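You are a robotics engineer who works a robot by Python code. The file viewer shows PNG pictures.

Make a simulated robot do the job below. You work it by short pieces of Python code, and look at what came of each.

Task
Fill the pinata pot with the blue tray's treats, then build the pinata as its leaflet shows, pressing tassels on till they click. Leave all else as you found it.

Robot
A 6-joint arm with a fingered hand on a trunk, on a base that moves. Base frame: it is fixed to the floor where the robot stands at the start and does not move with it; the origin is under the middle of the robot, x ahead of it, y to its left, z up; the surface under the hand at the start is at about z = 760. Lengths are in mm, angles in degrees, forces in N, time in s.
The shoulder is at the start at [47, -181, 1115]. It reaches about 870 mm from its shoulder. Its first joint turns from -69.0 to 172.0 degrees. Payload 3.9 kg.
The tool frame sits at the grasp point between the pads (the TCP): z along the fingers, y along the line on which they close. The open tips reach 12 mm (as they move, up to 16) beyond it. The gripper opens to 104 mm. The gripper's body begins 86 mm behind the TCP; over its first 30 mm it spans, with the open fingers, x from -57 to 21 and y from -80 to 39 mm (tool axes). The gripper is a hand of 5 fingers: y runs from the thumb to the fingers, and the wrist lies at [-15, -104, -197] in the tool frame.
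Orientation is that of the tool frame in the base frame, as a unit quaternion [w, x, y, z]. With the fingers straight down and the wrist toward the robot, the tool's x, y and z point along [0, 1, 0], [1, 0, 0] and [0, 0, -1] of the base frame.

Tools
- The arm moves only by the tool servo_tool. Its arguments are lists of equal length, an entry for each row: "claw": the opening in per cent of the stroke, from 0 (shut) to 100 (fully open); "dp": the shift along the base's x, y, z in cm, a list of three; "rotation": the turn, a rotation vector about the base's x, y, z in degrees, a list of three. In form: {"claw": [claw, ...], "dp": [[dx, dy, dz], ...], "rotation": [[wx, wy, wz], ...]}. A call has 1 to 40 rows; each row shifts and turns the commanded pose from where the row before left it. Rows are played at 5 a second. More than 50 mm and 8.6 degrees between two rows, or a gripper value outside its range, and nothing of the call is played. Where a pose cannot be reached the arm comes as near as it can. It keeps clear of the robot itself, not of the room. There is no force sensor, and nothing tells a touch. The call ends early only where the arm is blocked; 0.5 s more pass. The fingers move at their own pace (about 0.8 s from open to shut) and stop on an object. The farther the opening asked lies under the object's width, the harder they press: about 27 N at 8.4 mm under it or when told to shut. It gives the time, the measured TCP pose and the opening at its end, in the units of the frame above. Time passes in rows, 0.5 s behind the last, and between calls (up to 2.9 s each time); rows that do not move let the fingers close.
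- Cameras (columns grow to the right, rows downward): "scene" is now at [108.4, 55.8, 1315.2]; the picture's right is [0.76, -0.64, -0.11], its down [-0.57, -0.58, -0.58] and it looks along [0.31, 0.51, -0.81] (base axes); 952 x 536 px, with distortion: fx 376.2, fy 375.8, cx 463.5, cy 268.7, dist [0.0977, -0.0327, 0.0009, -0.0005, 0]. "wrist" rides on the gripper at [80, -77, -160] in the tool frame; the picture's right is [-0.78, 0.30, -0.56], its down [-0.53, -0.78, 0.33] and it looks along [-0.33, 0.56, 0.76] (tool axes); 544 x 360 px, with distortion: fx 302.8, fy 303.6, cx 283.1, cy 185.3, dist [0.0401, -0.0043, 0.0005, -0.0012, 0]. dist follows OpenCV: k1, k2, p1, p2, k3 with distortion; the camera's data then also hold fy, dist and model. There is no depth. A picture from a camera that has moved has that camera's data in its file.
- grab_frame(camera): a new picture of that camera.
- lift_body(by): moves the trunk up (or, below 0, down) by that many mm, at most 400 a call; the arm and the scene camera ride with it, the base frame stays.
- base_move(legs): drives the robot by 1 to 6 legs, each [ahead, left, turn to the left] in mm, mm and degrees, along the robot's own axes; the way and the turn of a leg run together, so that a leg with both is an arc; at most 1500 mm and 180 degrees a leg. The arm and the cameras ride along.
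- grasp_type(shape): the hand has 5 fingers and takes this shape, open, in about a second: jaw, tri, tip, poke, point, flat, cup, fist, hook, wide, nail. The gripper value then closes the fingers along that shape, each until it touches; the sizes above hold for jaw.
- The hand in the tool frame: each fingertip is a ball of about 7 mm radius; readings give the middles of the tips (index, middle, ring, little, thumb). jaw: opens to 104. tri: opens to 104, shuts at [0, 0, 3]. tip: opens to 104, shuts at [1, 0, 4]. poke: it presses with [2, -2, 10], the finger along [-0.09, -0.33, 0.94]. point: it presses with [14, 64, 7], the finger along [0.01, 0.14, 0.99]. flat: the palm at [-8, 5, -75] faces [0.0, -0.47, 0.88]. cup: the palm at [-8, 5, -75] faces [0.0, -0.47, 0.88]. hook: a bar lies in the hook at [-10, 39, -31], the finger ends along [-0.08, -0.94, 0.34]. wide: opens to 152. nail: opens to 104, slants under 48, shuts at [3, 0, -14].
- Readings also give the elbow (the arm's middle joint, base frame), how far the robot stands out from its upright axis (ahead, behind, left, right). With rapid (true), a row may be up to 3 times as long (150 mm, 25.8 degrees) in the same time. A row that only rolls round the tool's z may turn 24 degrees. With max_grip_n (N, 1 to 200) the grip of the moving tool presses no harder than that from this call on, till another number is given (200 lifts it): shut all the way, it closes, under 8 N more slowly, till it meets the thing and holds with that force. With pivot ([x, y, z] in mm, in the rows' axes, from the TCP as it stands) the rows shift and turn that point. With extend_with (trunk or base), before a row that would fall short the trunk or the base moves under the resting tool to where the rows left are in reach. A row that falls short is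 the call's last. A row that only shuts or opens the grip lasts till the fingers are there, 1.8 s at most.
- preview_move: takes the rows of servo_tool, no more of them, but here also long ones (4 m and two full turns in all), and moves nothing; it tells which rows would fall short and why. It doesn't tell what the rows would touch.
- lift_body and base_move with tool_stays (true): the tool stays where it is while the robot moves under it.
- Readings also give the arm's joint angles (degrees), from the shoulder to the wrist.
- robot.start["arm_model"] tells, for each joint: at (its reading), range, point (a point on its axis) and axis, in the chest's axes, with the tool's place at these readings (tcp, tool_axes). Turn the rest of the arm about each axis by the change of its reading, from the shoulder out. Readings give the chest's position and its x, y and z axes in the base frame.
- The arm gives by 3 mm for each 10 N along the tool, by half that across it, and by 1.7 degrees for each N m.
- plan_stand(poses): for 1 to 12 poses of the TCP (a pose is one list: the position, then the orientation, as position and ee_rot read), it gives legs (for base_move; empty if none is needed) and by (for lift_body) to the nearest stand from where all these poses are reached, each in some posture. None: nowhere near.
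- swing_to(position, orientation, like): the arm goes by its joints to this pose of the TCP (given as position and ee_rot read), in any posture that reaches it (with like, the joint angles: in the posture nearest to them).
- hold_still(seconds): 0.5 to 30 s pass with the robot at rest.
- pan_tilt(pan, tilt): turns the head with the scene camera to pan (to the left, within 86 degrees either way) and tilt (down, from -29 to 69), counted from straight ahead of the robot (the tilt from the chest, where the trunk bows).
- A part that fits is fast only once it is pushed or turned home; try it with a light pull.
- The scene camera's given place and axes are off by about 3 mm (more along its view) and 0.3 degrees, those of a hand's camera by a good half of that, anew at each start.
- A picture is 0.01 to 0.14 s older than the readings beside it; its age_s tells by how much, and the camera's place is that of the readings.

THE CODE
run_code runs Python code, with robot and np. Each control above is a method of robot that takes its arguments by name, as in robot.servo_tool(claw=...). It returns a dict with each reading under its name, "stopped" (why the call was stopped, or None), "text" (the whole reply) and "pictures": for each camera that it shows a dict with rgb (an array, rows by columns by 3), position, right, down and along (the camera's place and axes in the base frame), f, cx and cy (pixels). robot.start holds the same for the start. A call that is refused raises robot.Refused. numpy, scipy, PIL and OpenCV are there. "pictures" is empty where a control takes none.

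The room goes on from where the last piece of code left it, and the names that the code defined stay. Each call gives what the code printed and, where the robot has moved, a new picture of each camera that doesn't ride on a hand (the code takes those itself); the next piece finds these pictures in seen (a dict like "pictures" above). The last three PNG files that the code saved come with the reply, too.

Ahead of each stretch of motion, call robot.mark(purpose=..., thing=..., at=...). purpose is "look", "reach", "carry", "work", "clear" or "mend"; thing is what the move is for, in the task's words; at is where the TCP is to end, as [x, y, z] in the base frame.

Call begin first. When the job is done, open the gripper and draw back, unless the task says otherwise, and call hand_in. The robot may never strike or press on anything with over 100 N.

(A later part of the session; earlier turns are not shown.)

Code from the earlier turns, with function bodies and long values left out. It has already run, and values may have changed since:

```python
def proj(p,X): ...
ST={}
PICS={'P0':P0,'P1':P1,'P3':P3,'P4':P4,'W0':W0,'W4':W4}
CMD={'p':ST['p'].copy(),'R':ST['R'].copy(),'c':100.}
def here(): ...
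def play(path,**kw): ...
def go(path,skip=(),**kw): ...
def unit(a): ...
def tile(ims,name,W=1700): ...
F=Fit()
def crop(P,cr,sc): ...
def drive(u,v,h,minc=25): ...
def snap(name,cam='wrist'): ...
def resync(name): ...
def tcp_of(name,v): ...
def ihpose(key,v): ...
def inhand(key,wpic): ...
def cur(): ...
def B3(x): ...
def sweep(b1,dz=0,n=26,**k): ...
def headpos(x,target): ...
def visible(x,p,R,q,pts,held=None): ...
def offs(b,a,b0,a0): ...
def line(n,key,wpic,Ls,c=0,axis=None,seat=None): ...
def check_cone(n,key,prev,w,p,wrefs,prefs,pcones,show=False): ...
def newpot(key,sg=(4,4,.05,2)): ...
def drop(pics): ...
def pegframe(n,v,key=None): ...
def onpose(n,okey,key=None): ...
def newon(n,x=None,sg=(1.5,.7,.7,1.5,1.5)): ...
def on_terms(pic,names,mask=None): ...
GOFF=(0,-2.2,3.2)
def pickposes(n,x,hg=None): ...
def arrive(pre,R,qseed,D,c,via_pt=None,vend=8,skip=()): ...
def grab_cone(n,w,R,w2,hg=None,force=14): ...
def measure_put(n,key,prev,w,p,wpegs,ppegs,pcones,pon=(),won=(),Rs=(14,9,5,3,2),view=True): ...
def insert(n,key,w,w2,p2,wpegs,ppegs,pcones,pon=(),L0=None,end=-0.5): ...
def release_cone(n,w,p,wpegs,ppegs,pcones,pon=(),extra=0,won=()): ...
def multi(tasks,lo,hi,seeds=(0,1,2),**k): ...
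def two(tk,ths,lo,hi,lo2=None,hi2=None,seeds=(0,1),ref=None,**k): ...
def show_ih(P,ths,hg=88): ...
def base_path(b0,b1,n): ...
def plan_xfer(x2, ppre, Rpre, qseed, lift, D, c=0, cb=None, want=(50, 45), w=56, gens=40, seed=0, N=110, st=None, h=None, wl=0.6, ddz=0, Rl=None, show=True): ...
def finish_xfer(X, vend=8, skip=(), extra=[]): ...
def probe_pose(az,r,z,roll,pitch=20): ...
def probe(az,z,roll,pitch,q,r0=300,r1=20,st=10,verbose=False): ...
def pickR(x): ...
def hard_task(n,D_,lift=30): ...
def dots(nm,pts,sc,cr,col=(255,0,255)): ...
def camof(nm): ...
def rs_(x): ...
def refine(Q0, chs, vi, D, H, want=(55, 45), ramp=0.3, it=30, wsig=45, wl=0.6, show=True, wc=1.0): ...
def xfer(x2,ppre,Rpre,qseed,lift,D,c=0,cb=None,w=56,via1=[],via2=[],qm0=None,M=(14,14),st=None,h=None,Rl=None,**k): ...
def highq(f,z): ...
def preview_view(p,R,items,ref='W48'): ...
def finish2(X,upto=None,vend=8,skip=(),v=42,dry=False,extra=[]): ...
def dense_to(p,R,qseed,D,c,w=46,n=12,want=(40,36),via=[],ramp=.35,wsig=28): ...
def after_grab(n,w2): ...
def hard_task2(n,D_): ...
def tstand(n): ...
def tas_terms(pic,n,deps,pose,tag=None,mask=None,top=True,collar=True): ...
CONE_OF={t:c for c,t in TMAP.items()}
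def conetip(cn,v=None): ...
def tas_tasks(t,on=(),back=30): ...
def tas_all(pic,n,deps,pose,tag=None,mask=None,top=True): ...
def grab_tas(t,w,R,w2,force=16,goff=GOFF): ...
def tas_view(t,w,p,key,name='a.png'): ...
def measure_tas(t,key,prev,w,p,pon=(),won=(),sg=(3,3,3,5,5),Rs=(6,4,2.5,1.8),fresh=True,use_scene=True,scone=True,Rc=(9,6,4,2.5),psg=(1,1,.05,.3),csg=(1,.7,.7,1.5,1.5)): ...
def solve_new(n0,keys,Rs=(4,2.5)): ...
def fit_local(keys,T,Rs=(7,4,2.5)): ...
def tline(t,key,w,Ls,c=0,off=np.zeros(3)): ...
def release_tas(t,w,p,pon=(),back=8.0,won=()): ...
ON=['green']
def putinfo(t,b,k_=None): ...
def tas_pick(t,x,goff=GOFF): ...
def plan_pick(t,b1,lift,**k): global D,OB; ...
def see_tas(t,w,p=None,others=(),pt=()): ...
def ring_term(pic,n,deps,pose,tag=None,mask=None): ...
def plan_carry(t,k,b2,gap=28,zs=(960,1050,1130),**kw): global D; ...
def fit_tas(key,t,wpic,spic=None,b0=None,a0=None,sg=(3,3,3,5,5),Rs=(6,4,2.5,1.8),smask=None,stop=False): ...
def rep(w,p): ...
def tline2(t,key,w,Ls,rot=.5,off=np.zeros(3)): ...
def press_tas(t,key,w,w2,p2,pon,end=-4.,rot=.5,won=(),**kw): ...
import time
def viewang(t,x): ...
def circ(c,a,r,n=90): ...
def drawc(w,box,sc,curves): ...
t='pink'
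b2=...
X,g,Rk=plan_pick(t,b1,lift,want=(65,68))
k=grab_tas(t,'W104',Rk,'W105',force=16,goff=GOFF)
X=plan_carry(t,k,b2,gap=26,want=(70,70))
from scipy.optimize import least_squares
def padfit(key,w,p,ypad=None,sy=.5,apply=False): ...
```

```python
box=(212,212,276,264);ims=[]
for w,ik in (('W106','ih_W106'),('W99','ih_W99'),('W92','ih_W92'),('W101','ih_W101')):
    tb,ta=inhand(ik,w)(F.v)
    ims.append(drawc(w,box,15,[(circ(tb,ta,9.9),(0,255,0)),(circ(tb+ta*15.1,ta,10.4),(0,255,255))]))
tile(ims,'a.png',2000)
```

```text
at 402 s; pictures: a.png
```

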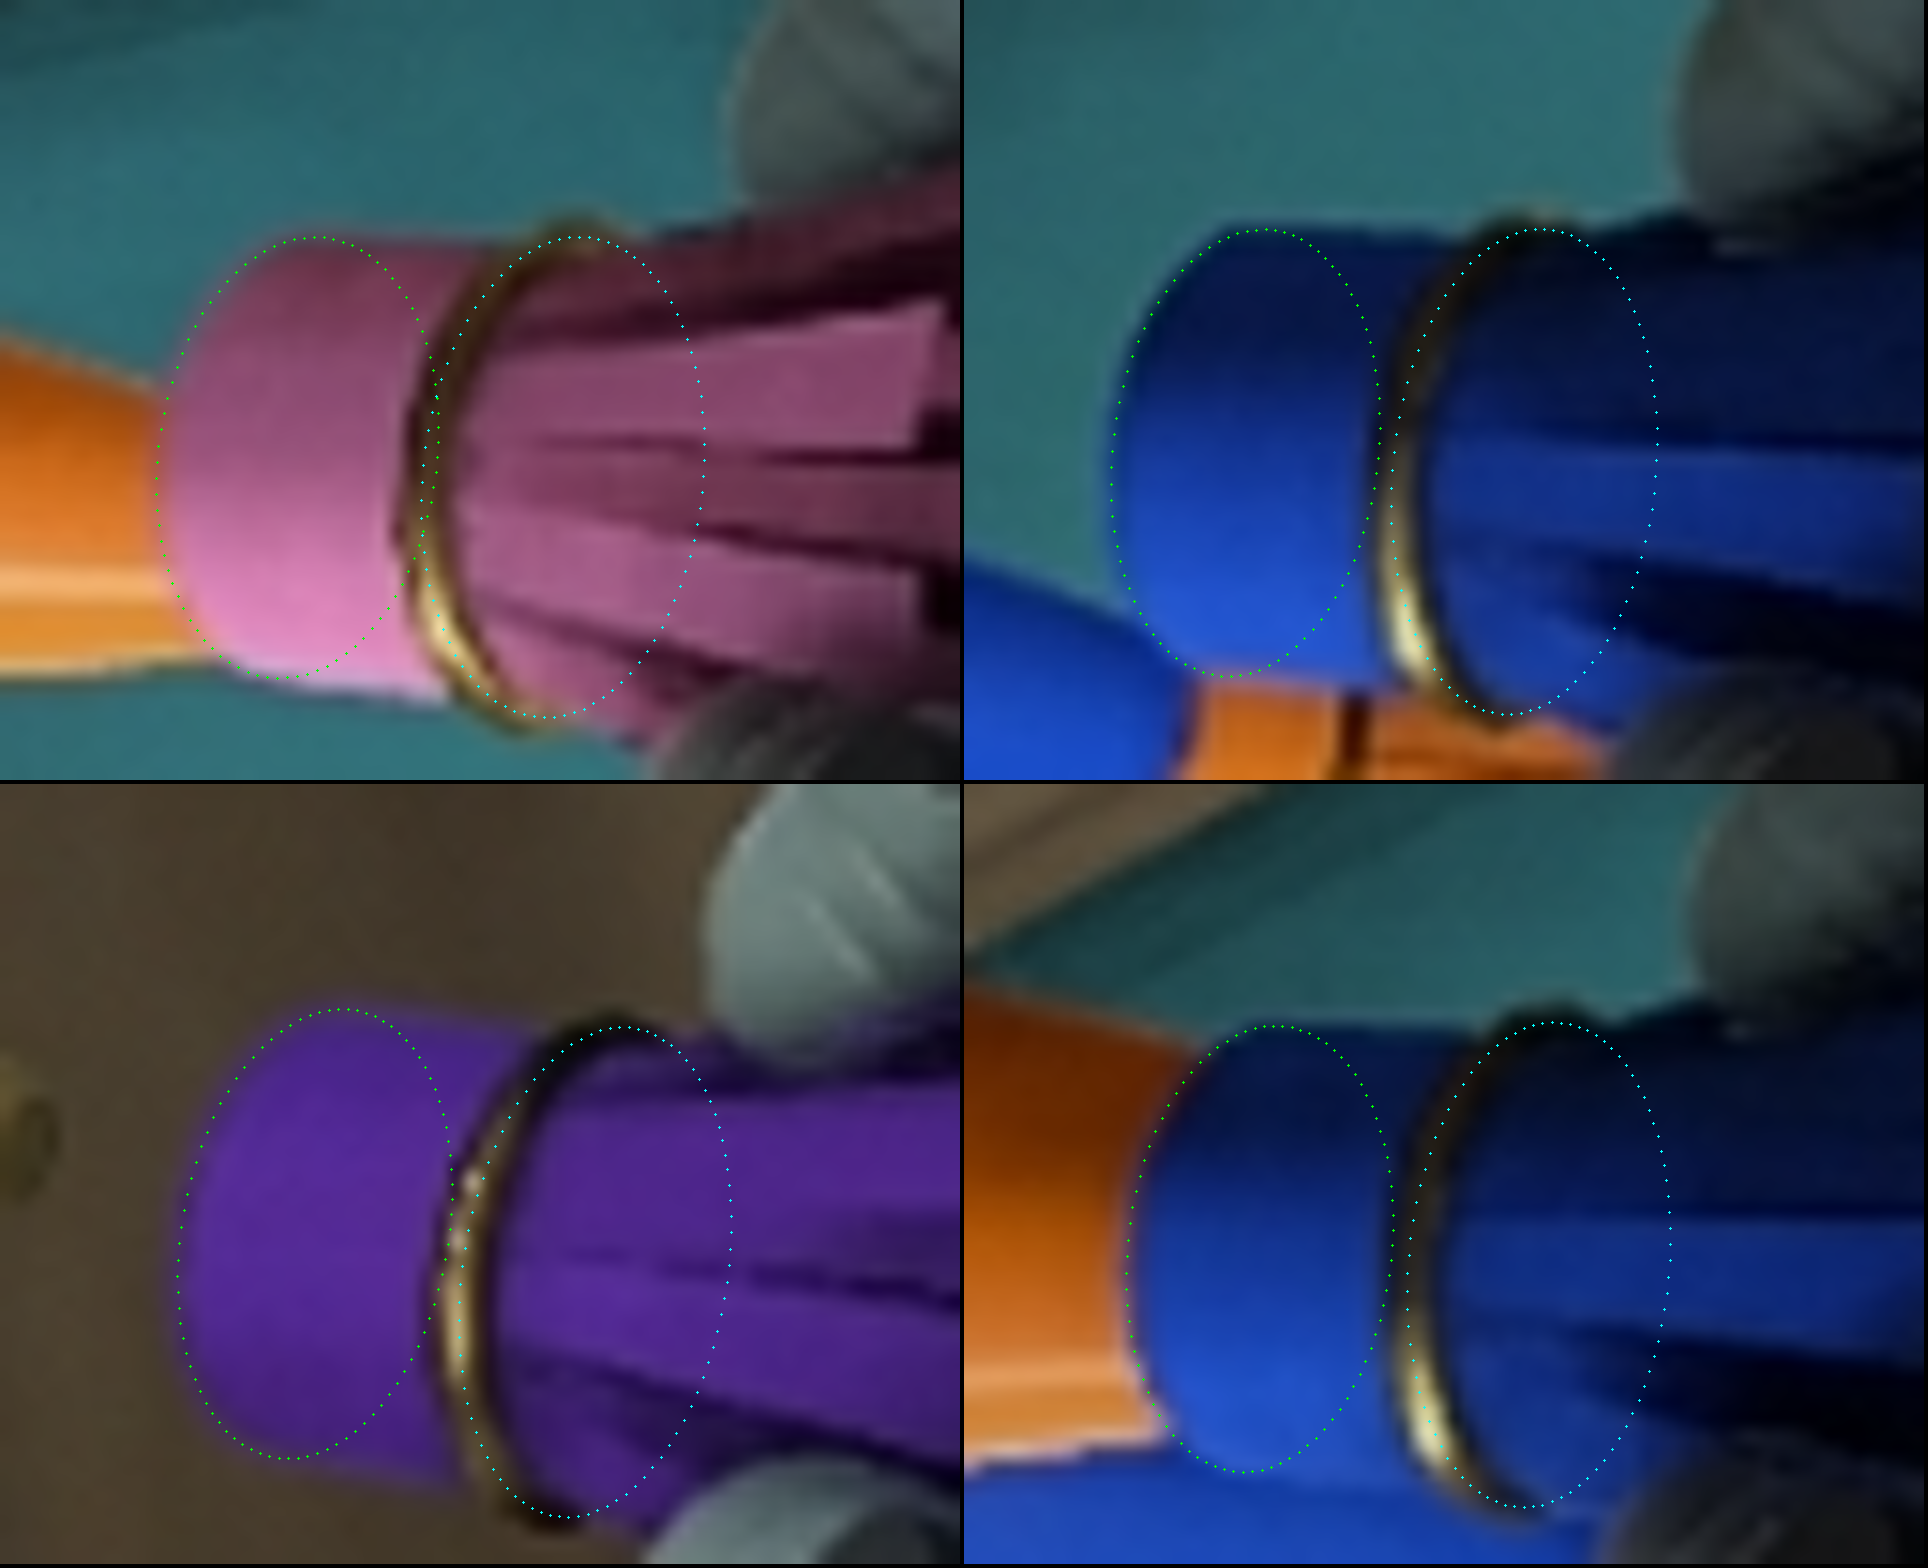

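```python
def shallower(key,w,d):
    p_,R_=tcp_of(w,F.v);c=F.cam(w);o=np.array(c['position']) if isinstance(c,dict) and 'position' in c else p_+R_@np.array([80,-77,-160])
    b,a=ihpose(key,F.v);ray=unit(b-R_.T@(o-p_));F.v[key][:3]-=ray*d;print(offs(*inhand(key,w)(F.v),*conetip(CONE_OF[t])))
shallower('ih_W106','W106',2.0)
resync('W106');go(tline(t,'ih_W106','W106',[25,20,16,14.5]),('cone_green',));snap('W107');snap('P79','scene')
measure_tas(t,'ih_W107','ih_W106','W107','P79',['pink','orange','red'],[],fresh=False,Rc=(4,2.5),Rs=(4,2.5,1.8));rep('W107','P79')
tb,ta=inhand('ih_W107','W107')(F.v);s0,a=conetip('green');uv=proj(F.cam('P79'),s0).astype(int);bx=(uv[0]-26,uv[1]-14,uv[0]+22,uv[1]+14)
tile([drawc('W107',(192,212,276,264),11,[(circ(tb,ta,9.9),(0,255,0)),(circ(tb+ta*15.1,ta,10.4),(0,255,255)),(circ(s0,a,8.1),(255,0,0))]),drawc('P79',bx,20,[(circ(tb,ta,9.9),(0,255,0)),(circ(tb+ta*15.1,ta,10.4),(0,255,255)),(circ(s0,a,8.1),(255,0,0)),(circ(s0+a*10,a,3.8),(0,0,255))])],'b.png',2000)
```

```text
along 31.9 side -1.4 vert 2.4 | tilt side -3.5 vert -1.5
true tcp [181.5 459.9 954.5] cmd [181.8 460.5 952.7] [0.2 0.1 0.2]
rows 4 ikerr 0.0 at 1 margin 32.0 at 3 maxdq 7.0 qend [ 44.  27.   0.  46. -24. -49. -73.] 
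  near []
t 403.4 p [196.6 458.1 944.6] err [-0.3 -0.3 -1.4] [-0.   0.2 -0.2] w 15.8 q [ 44.  28.   0.  47. -23. -50. -74.] stopped None
ih_W107 base [16.2  0.2 33.4] tilt 28.2 0.0 axis at pads [-0.   0.2  3.2] sd [0.41, 0.48, 1.16, 0.86, 1.17]
W107 [-0.08, 0.13, -0.05, 0.04, 0.0, 0.05] +- [0.38, 0.32, 0.48, 0.07, 0.07, 0.08]
P79 [-0.0, -0.06, 0.04, -0.0, -0.02, 0.01] +- [0.52, 0.52, 0.54, 0.03, 0.04, 0.06]
pot_W106 [437.86, 379.34, 829.61, 222.13] +- 
on_green1 [1.48, 0.96, -0.24, 0.53, -0.36] +- 
   in hand [16.2  0.2 33.4] 28.2 0.0 sd [0.43, 0.5, 1.23, 0.86, 1.17] tip [240.8 445.  925.4]
along 12.8 side -0.1 vert -0.7 | tilt side -0.3 vert -0.1
   res [('W107', 'held', 'Tpink', 59, -0.3, 0.43), ('W107', 'held_ring', 'Tpink', 26, -0.0, 0.11), ('P79', 'held', 'Tpink', 16, -0.07, 0.36)]
at 403 s; pictures: scene, a.png, b.png
```

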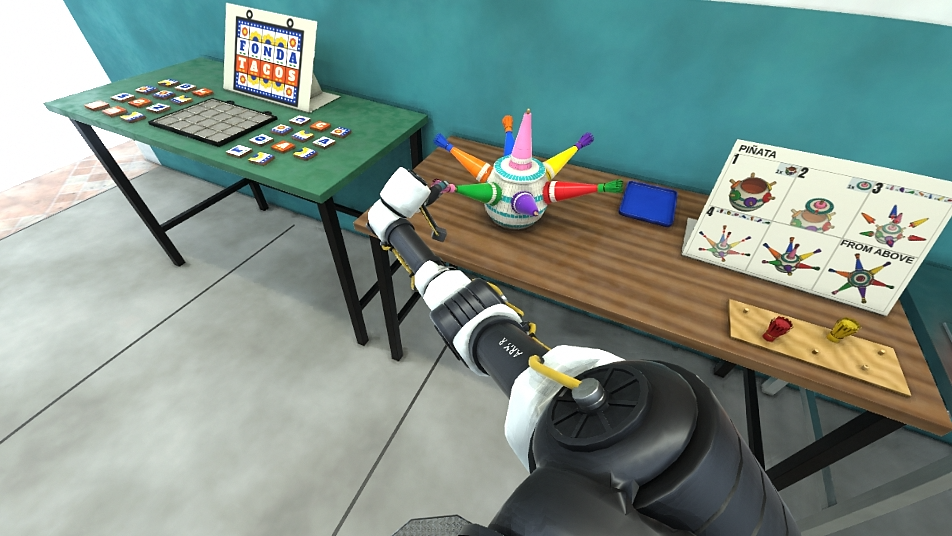

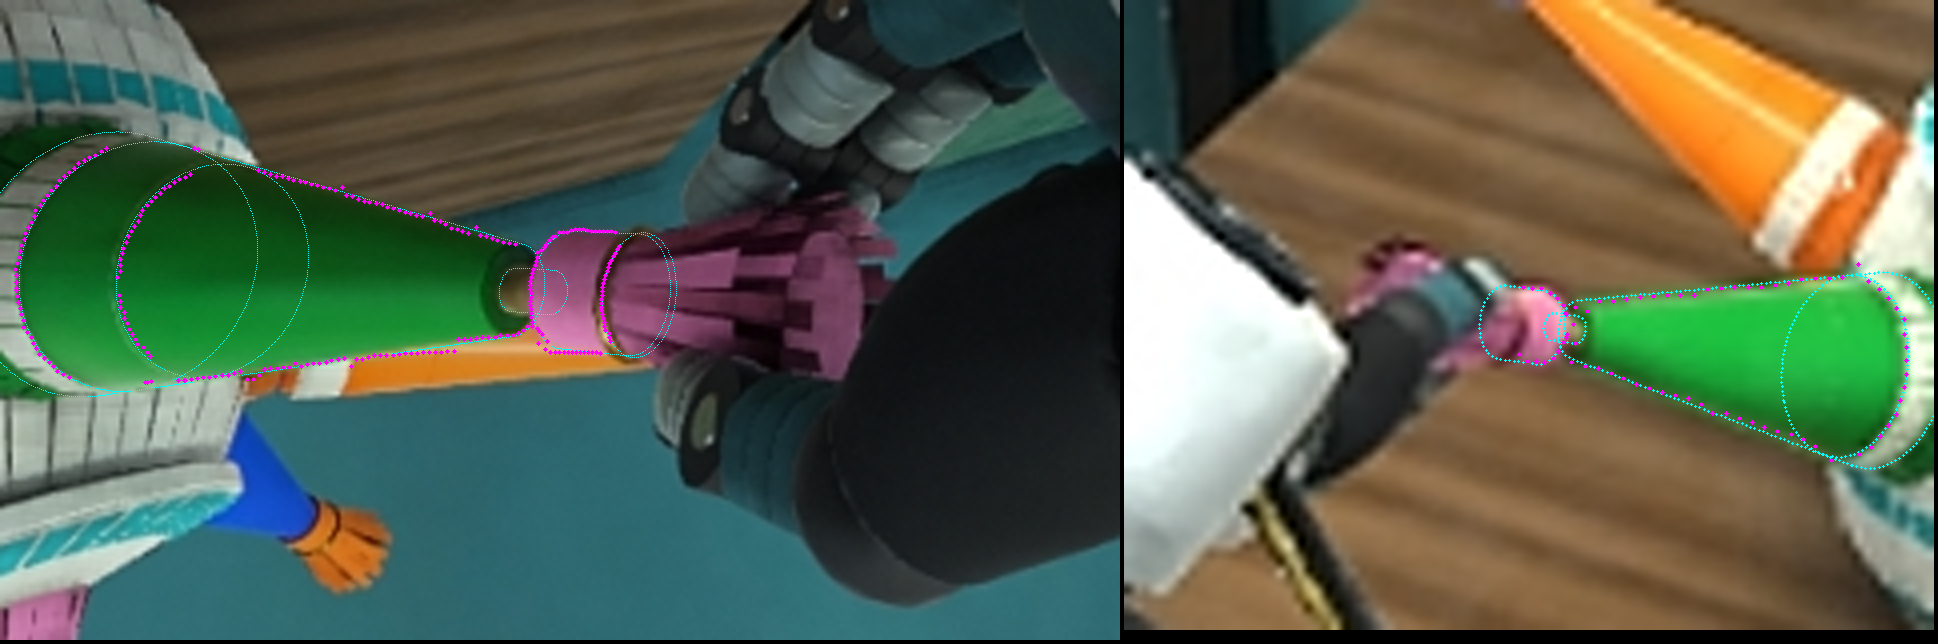

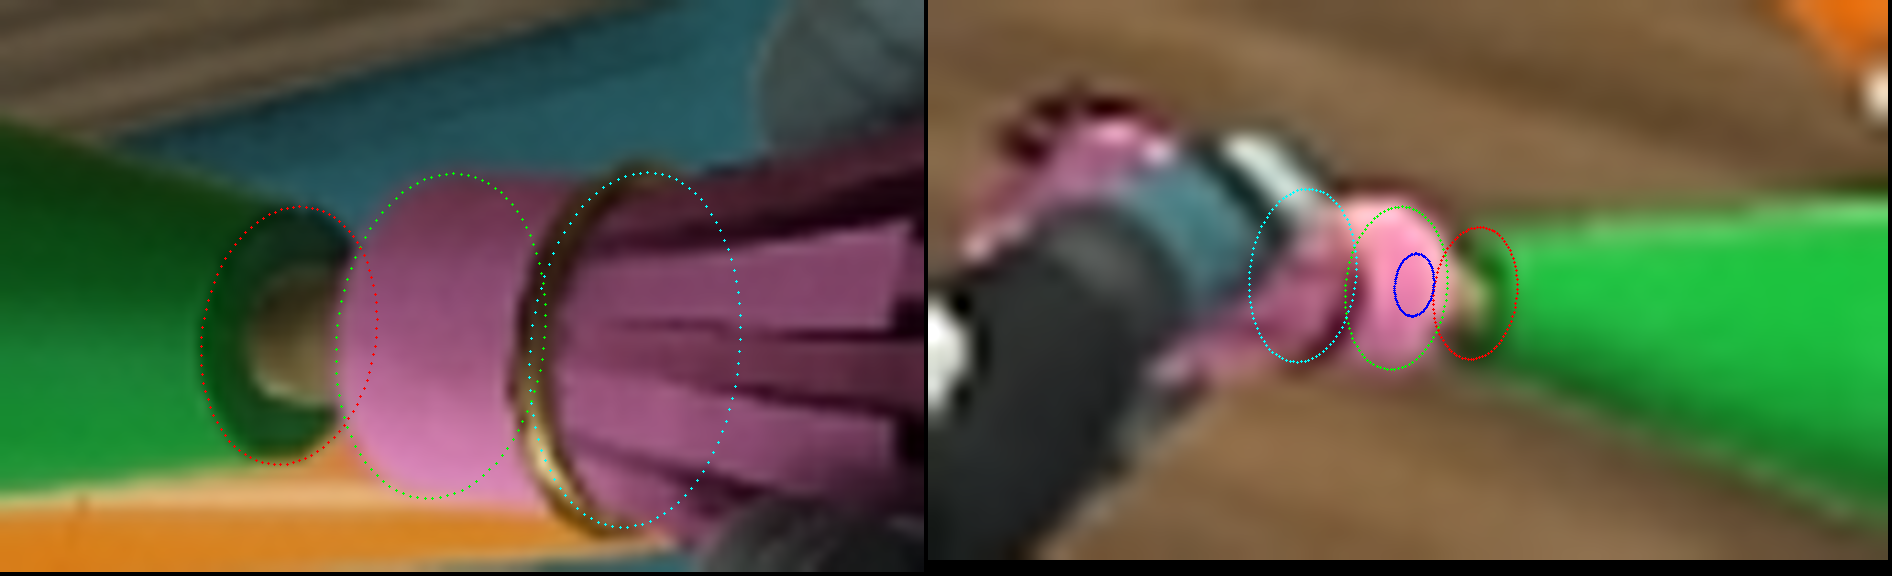

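```python
shallower('ih_W107','W107',0.8)
press_tas(t,'ih_W107','W107','W108','P80',['pink','orange','red'],end=-4.5,rot=.3)
```

```text
along 13.3 side -0.7 vert -0.8 | tilt side -0.3 vert -0.1
true tcp [196.7 458.  944.8] cmd [196.9 458.4 946. ] [-0.1  0.2 -0.2]
rows 7 ikerr 0.0 at 4 margin 28.0 at 6 maxdq 2.0 qend [ 45.  29.   0.  42. -23. -46. -73.] 
  near []
t 405.3 p [209.  455.6 940.9] err [-3.6  2.1  2.7] [ 0.2 -0.2  0.2] w 16.2 q [ 45.  28.   0.  44. -23. -47. -73.] stopped None
[[8.7, 11.8, 3.4], [-8.2, 13.3, 2.5], [-25.4, -4.7, -66.3], [-36.8, -5.9, -70.0], [-1.0, -18.1, 2.8]] err along 4.8
ih_W108 base [16.3 -0.1 31.1] tilt 28.2 0.2 axis at pads [ 1.1 -0.   2.6] sd [0.39, 0.43, 1.07, 0.87, 1.16]
W108 [0.18, 0.25, -0.19, 0.03, 0.0, 0.0] +- [0.45, 0.41, 0.52, 0.08, 0.08, 0.09]
P80 [0.01, 0.04, 0.01, 0.03, -0.03, 0.1] +- [0.52, 0.52, 0.54, 0.03, 0.04, 0.07]
pot_W108 [438.24, 379.42, 829.61, 221.59] +- [0.65, 0.51, 0.05, 0.17]
on_green2 [1.0, 1.63, 0.2, -0.82, 0.06] +- [0.76, 0.58, 0.39, 0.55, 0.16]
   in hand [16.2 -0.1 31.2] 28.2 0.2 sd [0.44, 0.5, 1.24, 0.87, 1.16] tip [242.1 444.7 926.4]
along 2.7 side 0.5 vert -0.6 | tilt side 0.4 vert -0.8
   res [('W108', 'held', 'Tpink', 60, -0.04, 0.47), ('W108', 'held_ring', 'Tpink', 26, 0.07, 0.21), ('P80', 'held', 'Tpink', 16, -0.09, 0.15)]
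at 405 s; pictures: scene, a.png
```

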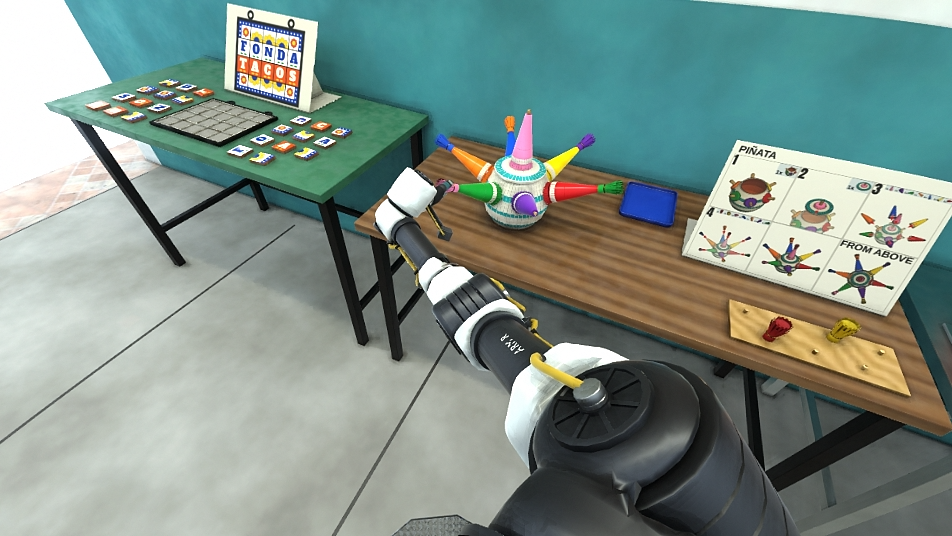

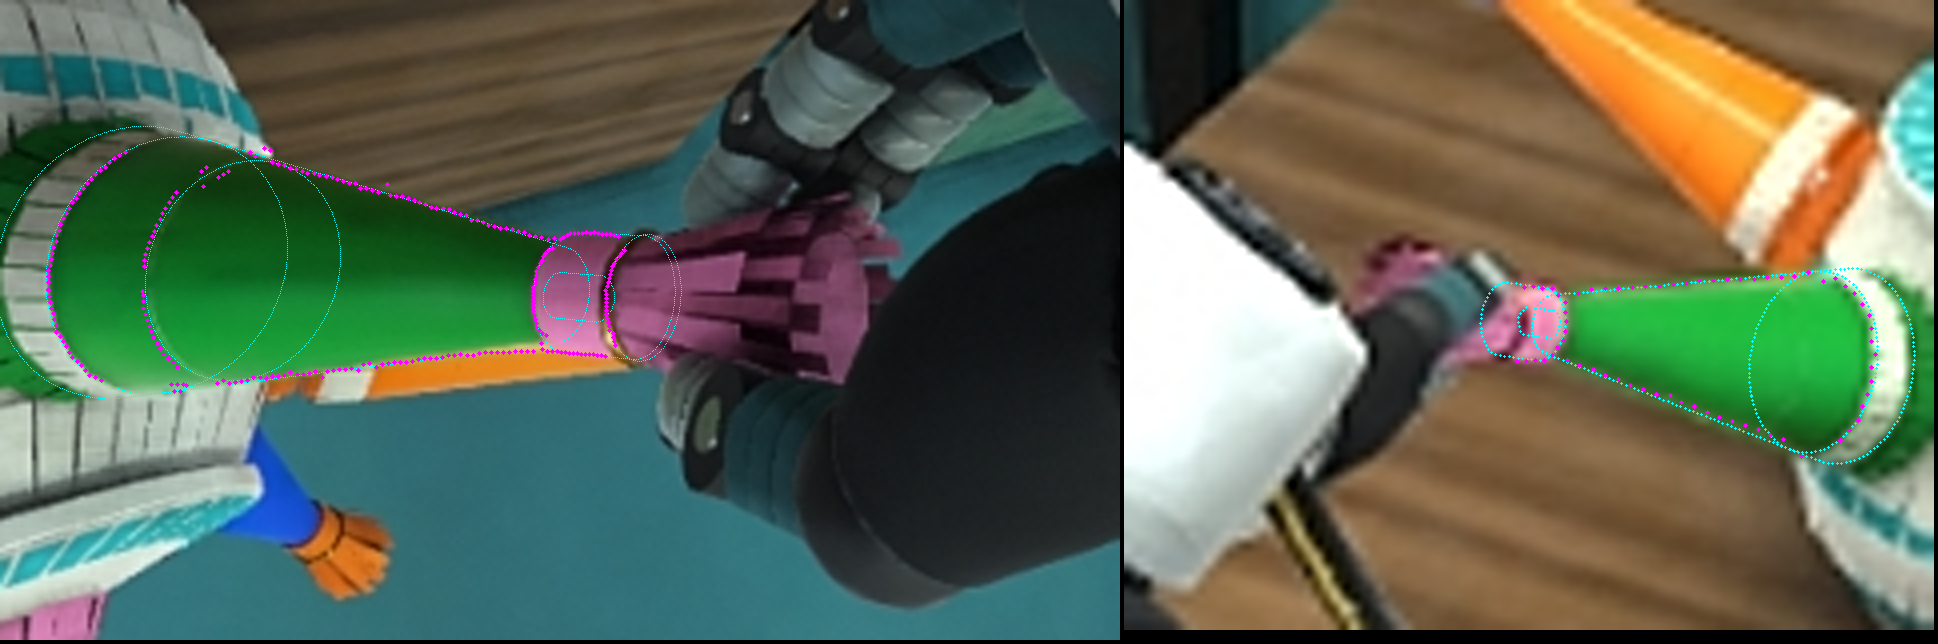

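```python
h=here();s0,a=conetip('green')
play([(h[0]+a*5.5,h[1],0),(h[0]+a*10.5,h[1],0)]);snap('W109');snap('P81','scene');print('err along',((ST['p']-CMD['p'])@a).round(1))
measure_tas(t,'ih_W109','ih_W108','W109','P81',['pink','orange','red'],[],Rc=(7,5,4,2.5),csg=(5,.7,.7,1.5,1.5),psg=(.3,.3,.05,.15));rep('W109','P81')
tile([crop(PICS[w],(60,190,300,290),8) for w in ('W108','W109')],'b.png',2000)
```

```text
t 406.1 p [205.1 457.4 942.8] err [1.6 1.  0.2] [ 0.1  0.  -0. ] w 16.1 q [ 44.  28.   0.  46. -23. -49. -74.] stopped None
err along -1.0
ih_W109 base [17.  -1.4 30.9] tilt 27.3 -0.4 axis at pads [ 2.1 -1.7  2.1] sd [0.39, 0.45, 1.08, 0.86, 1.15]
W109 [-0.14, 0.31, -0.16, 0.04, 0.03, 0.01] +- [0.45, 0.42, 0.51, 0.08, 0.08, 0.09]
P81 [0.06, 0.01, 0.03, 0.03, -0.03, 0.07] +- [0.52, 0.52, 0.54, 0.03, 0.04, 0.07]
pot_W109 [438.23, 379.36, 829.6, 221.44] +- [0.28, 0.27, 0.05, 0.12]
on_green3 [3.89, 2.12, 0.07, -1.54, 0.4] +- [1.05, 0.56, 0.38, 0.53, 0.17]
   in hand [17.  -1.4 31. ] 27.4 -0.4 sd [0.44, 0.51, 1.26, 0.86, 1.15] tip [239.7 444.9 928.1]
along 4.1 side -0.1 vert -0.6 | tilt side 0.3 vert -1.0
   res [('W109', 'held', 'Tpink', 59, -0.16, 0.58), ('W109', 'held_ring', 'Tpink', 27, 0.05, 0.19), ('P81', 'held', 'Tpink', 16, -0.22, 0.16)]
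at 406 s; pictures: scene, a.png, b.png
```

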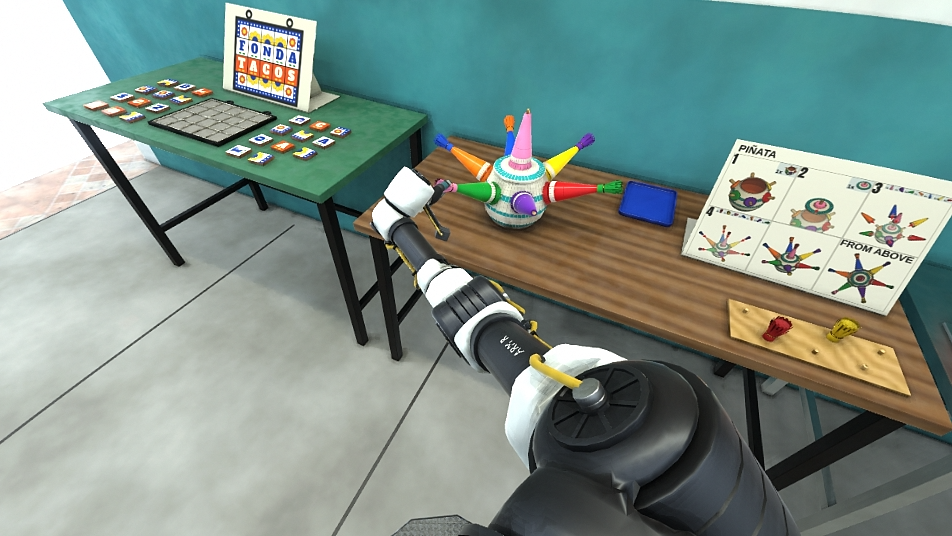

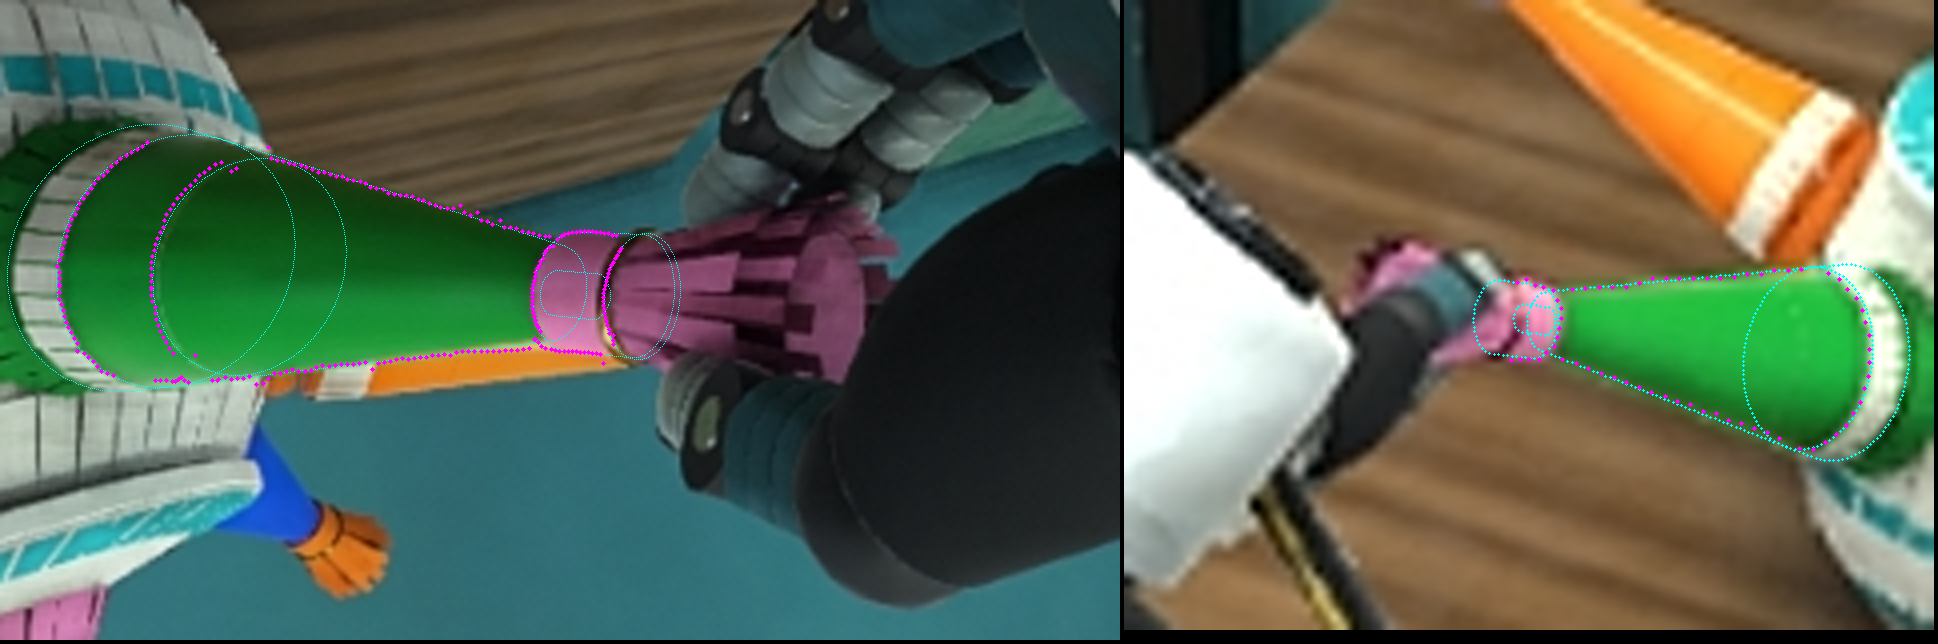

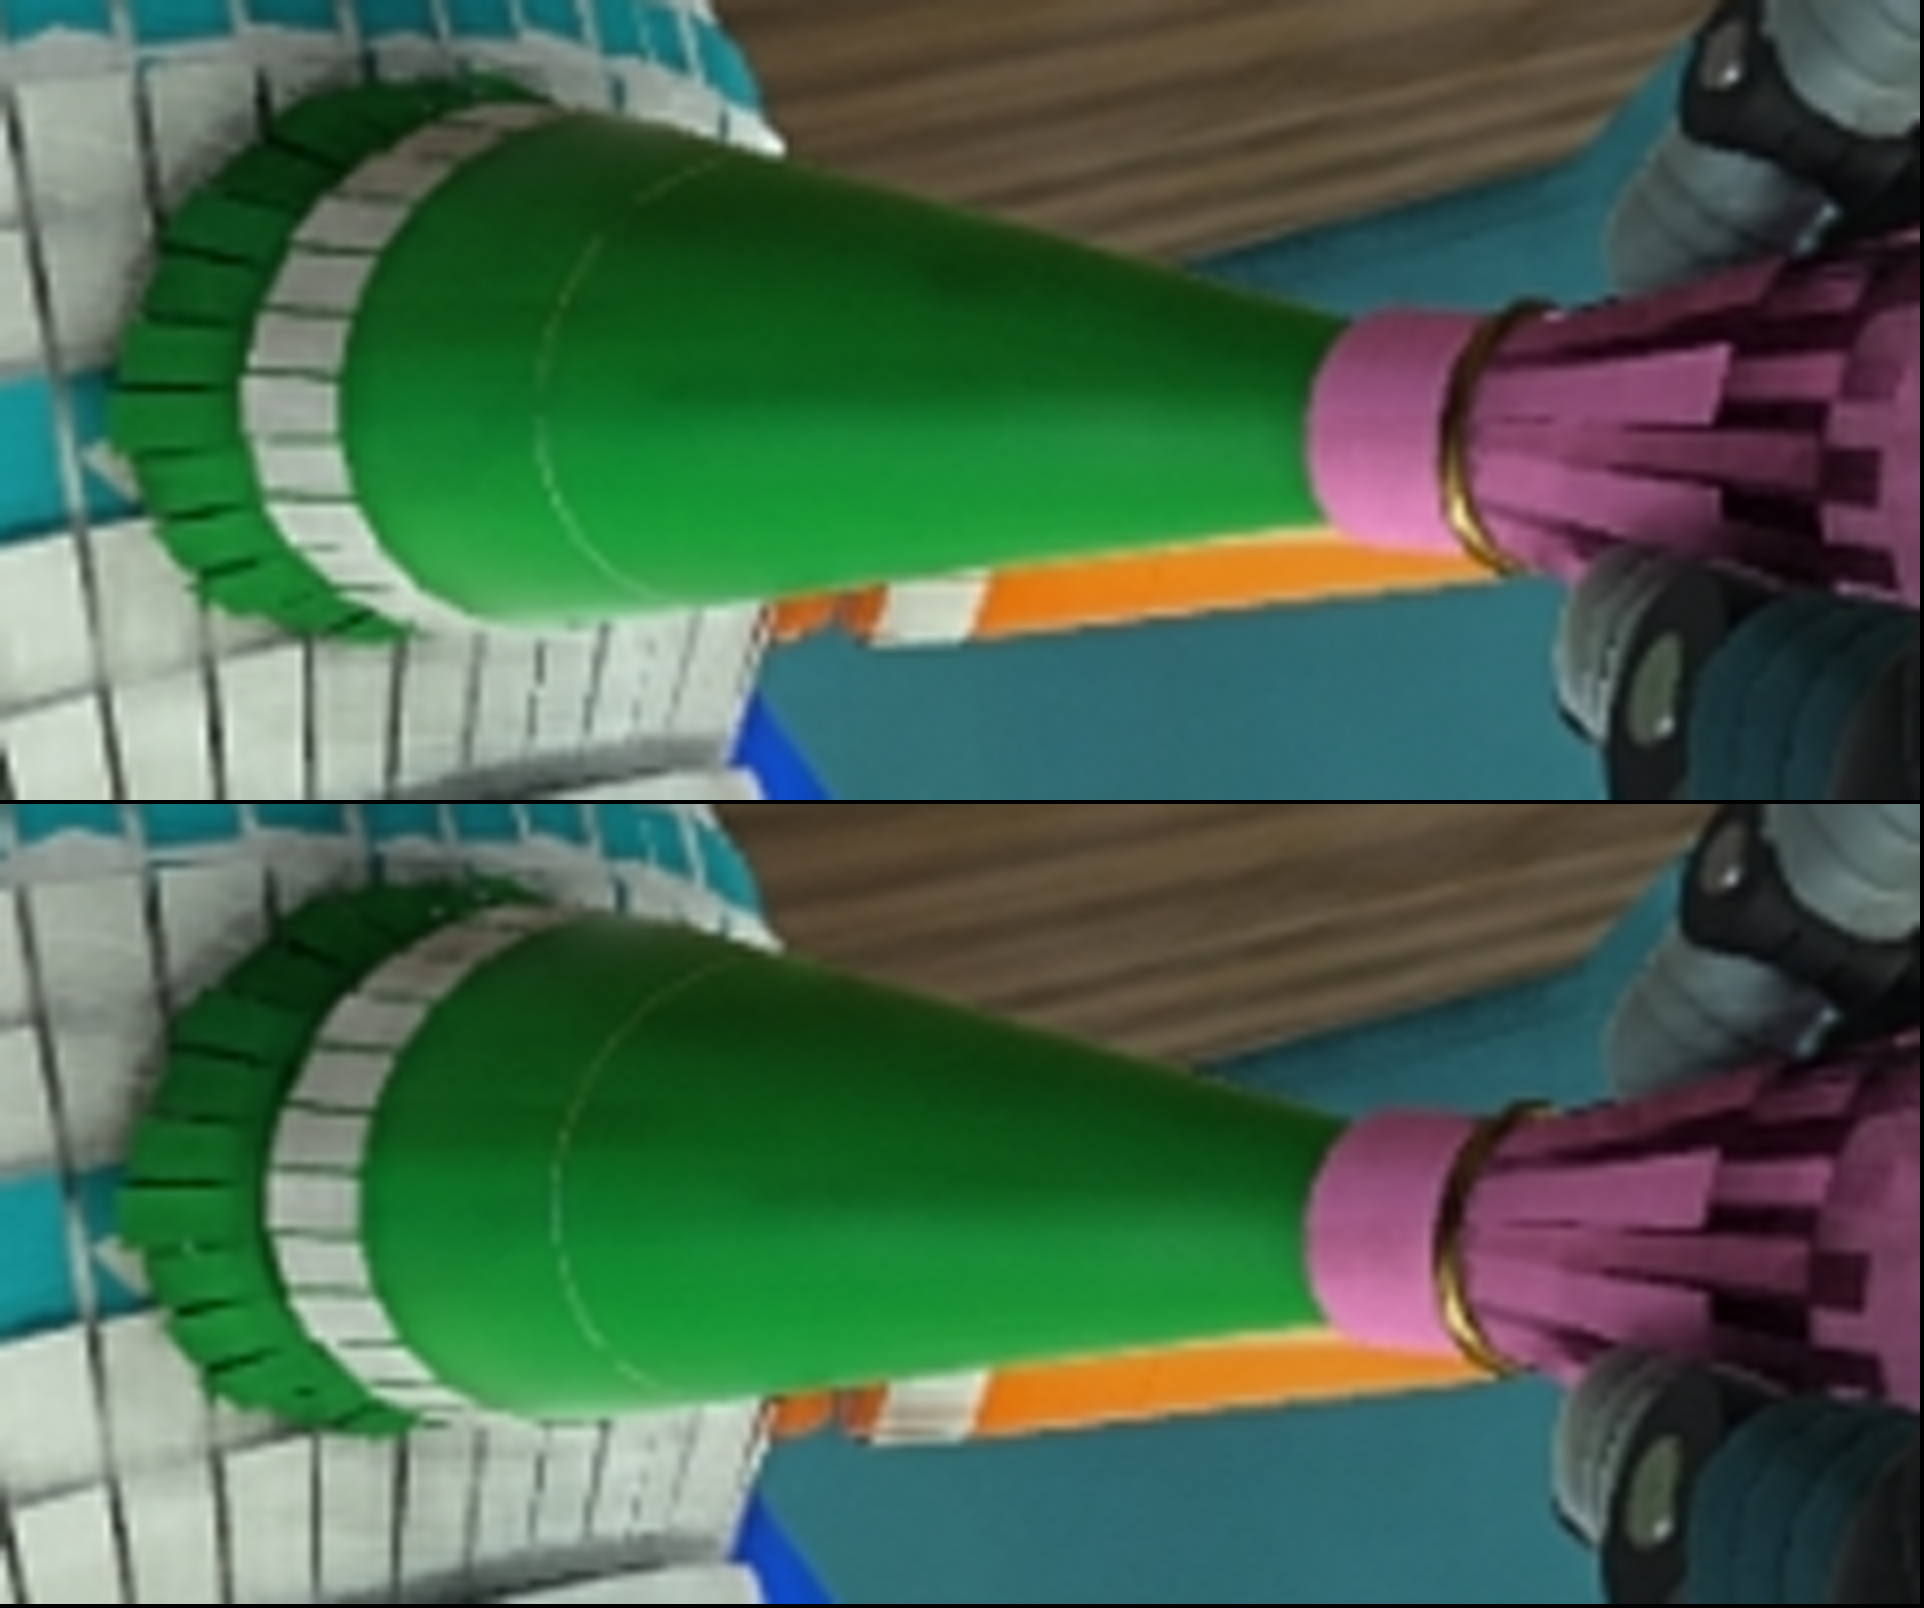

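```python
box=(200,215,250,262);ims=[]
for w in ('W107','W108','W109'):
    im=np.array(crop(PICS[w],box,13)).astype(float);ims.append(np.clip(im*1.6,0,255).astype(np.uint8))
for w in ('P79','P80','P81'):
    ims.append(np.array(crop(PICS[w],(435,175,475,203),16)))
tile(ims,'a.png',2000)
for w in ('W107','W108','W109'):
    rgb=PICS[w]['rgb'].astype(float);print(w,rgb[240:246,208:228,1].mean(0).round().astype(int).tolist(),rgb[240:246,218:228,0].mean(0).round().astype(int).tolist())
```

```text
W107 [112, 111, 82, 70, 64, 59, 62, 67, 64, 64, 68, 76, 81, 78, 84, 96, 93, 90, 91, 89] [77, 86, 95, 102, 126, 156, 162, 161, 162, 160]
W108 [122, 122, 121, 121, 121, 120, 120, 119, 119, 118, 115, 113, 110, 104, 95, 96, 103, 94, 91, 91] [24, 23, 23, 27, 48, 99, 150, 163, 164, 164]
W109 [123, 123, 122, 122, 121, 121, 120, 120, 119, 118, 115, 114, 111, 104, 95, 99, 100, 92, 90, 90] [23, 22, 23, 29, 53, 109, 152, 161, 162, 163]
at 406 s; pictures: a.png
```

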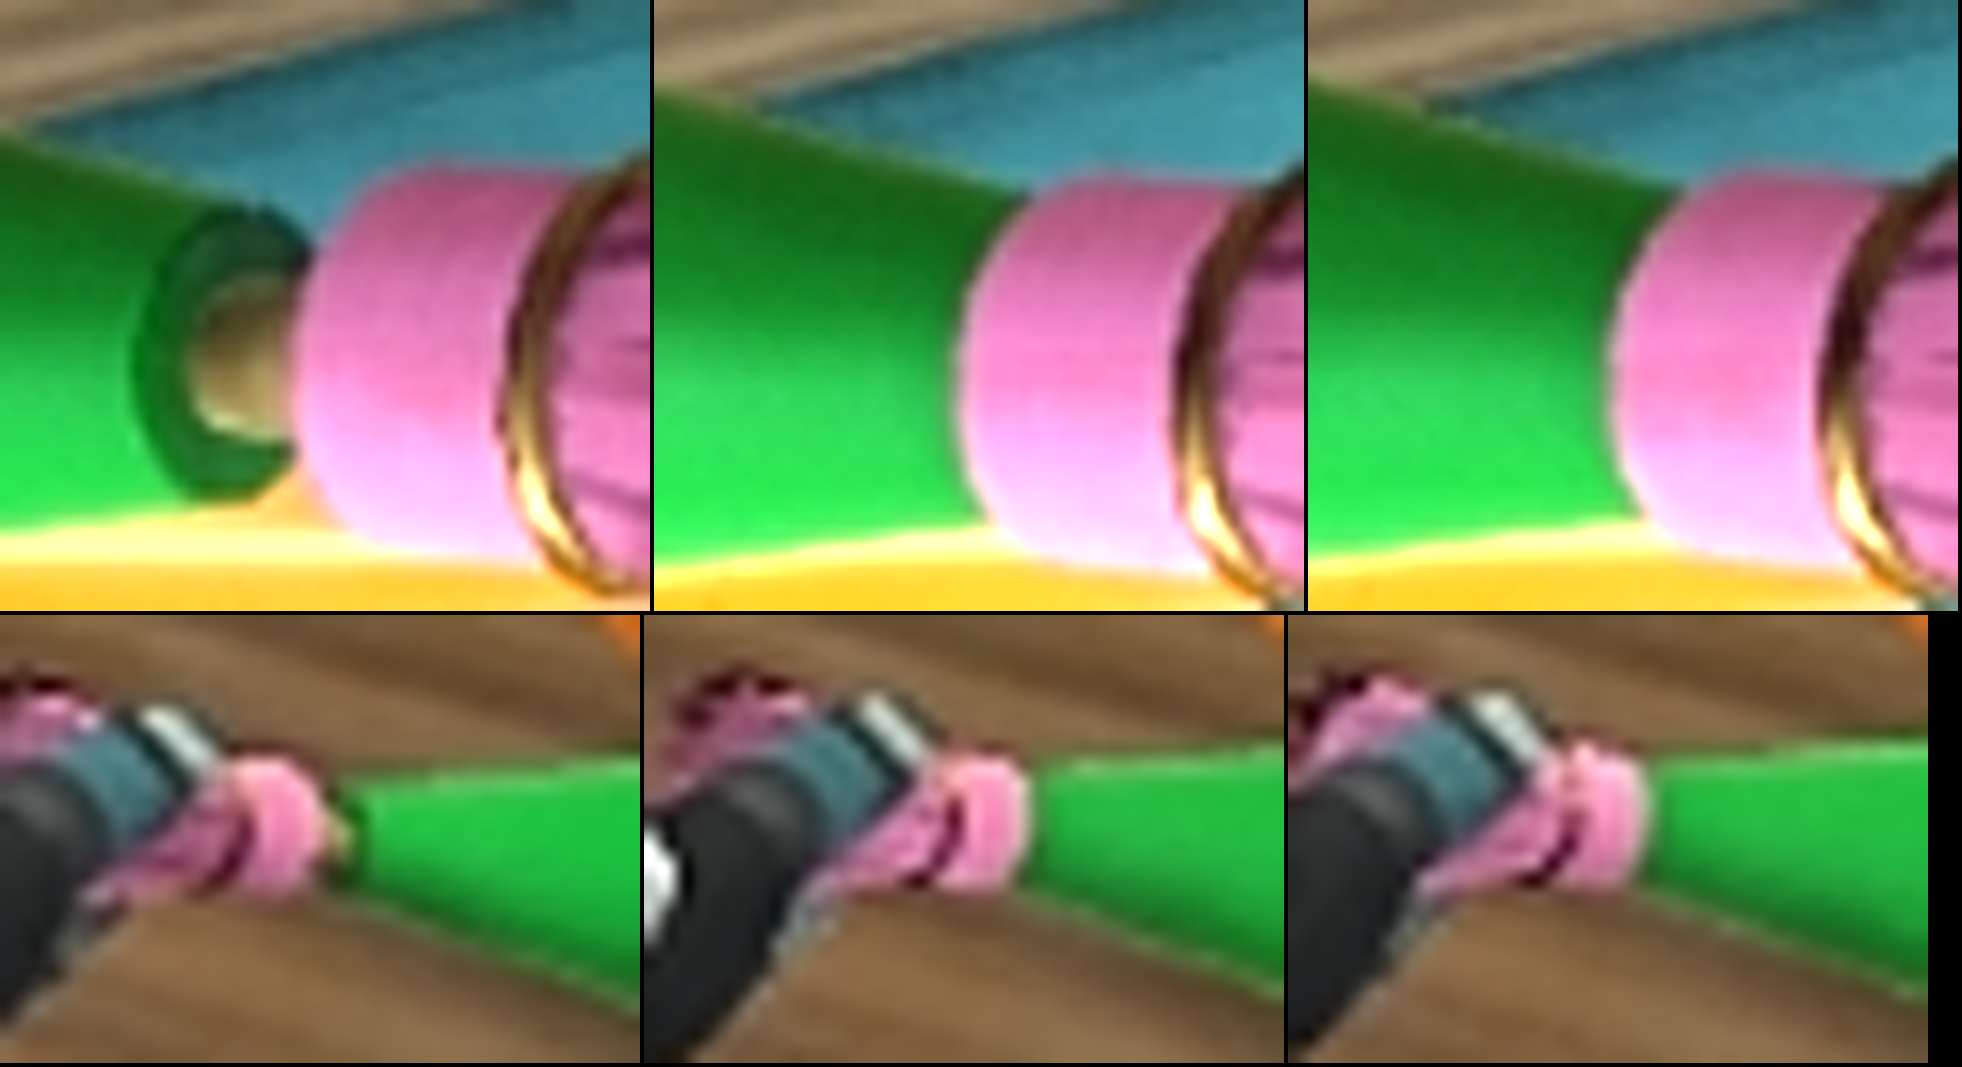

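```python
release_tas(t,'W110','P82',['pink','orange','red'],back=10.5);ON.append(t)
t='yellow';tk=tas_tasks(t,ON,back=30);t0=time.time();PUT={}
for th in (30,38):
    print('==',th);b=multi([tk[1]],[-700,-500,45,110,th,0,-180],[24,800,115,110,th,0,180],seeds=(0,1),ref=(np.array([-400,-300,72,110.]),ST['q']),wq=0.0,wd=0.005,pen=lambda x:0.25*max(0,35-viewang(t,x)));putinfo(t,b);PUT[th]=b
print(time.time()-t0)
```

```text
t 407.0 p [209.7 456.5 939.2] err [-2.9  2.9  1.1] [ 0.3 -0.   0.3] w 16.2 q [ 45.  29.   0.  44. -23. -47. -73.] stopped None
err along 3.7
t 408.6 p [213.5 455.8 938. ] err [ 0.9  2.2 -0.1] [ 0.1 -0.   0.1] w 50.2 q [ 45.  29.   0.  44. -23. -47. -73.] stopped None
on_green4 [0.52, 2.0, -0.38, 0.69, 0.25] +- 
pot_W110 [437.82, 378.74, 829.6, 221.24] +- 
tassel on tip: along -0.5 side 0.6 vert -0.5 | tilt side -1.8 vert -0.0
== 30
  alts [([-410, -229, 89, 110, 30, 0, -152], np.float64(29.7))]
x [-418.0, -227.0, 86.0, 110.0, 30.0, 0.0, -149.0] score 29.7
     q [17, 29, 0, 49, -116, -47, 102] margin,arm,hand (35.0, 90.0, 29.0)
     q [11, 29, 0, 60, -109, -47, 94] margin,arm,hand (35.0, 90.0, 52.0)
   vis [-7, -8, -9, -8] pan -45 tilt 34 dist 918 angle between views 36
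== 38
  alts [([-399, -233, 91, 110, 38, 0, -152], np.float64(29.5))]
x [-392.0, -306.0, 107.0, 110.0, 38.0, 0.0, -96.0] score 29.6
     q [-15, 57, 0, 55, -113, -43, 89] margin,arm,hand (35.0, 90.0, 29.0)
     q [-23, 60, 0, 65, -101, -46, 80] margin,arm,hand (38.0, 90.0, 52.0)
   vis [14, 11, 11, 11] pan -61 tilt 33 dist 934 angle between views 42
22.554391384124756
at 409 s; pictures: scene, a.png
```

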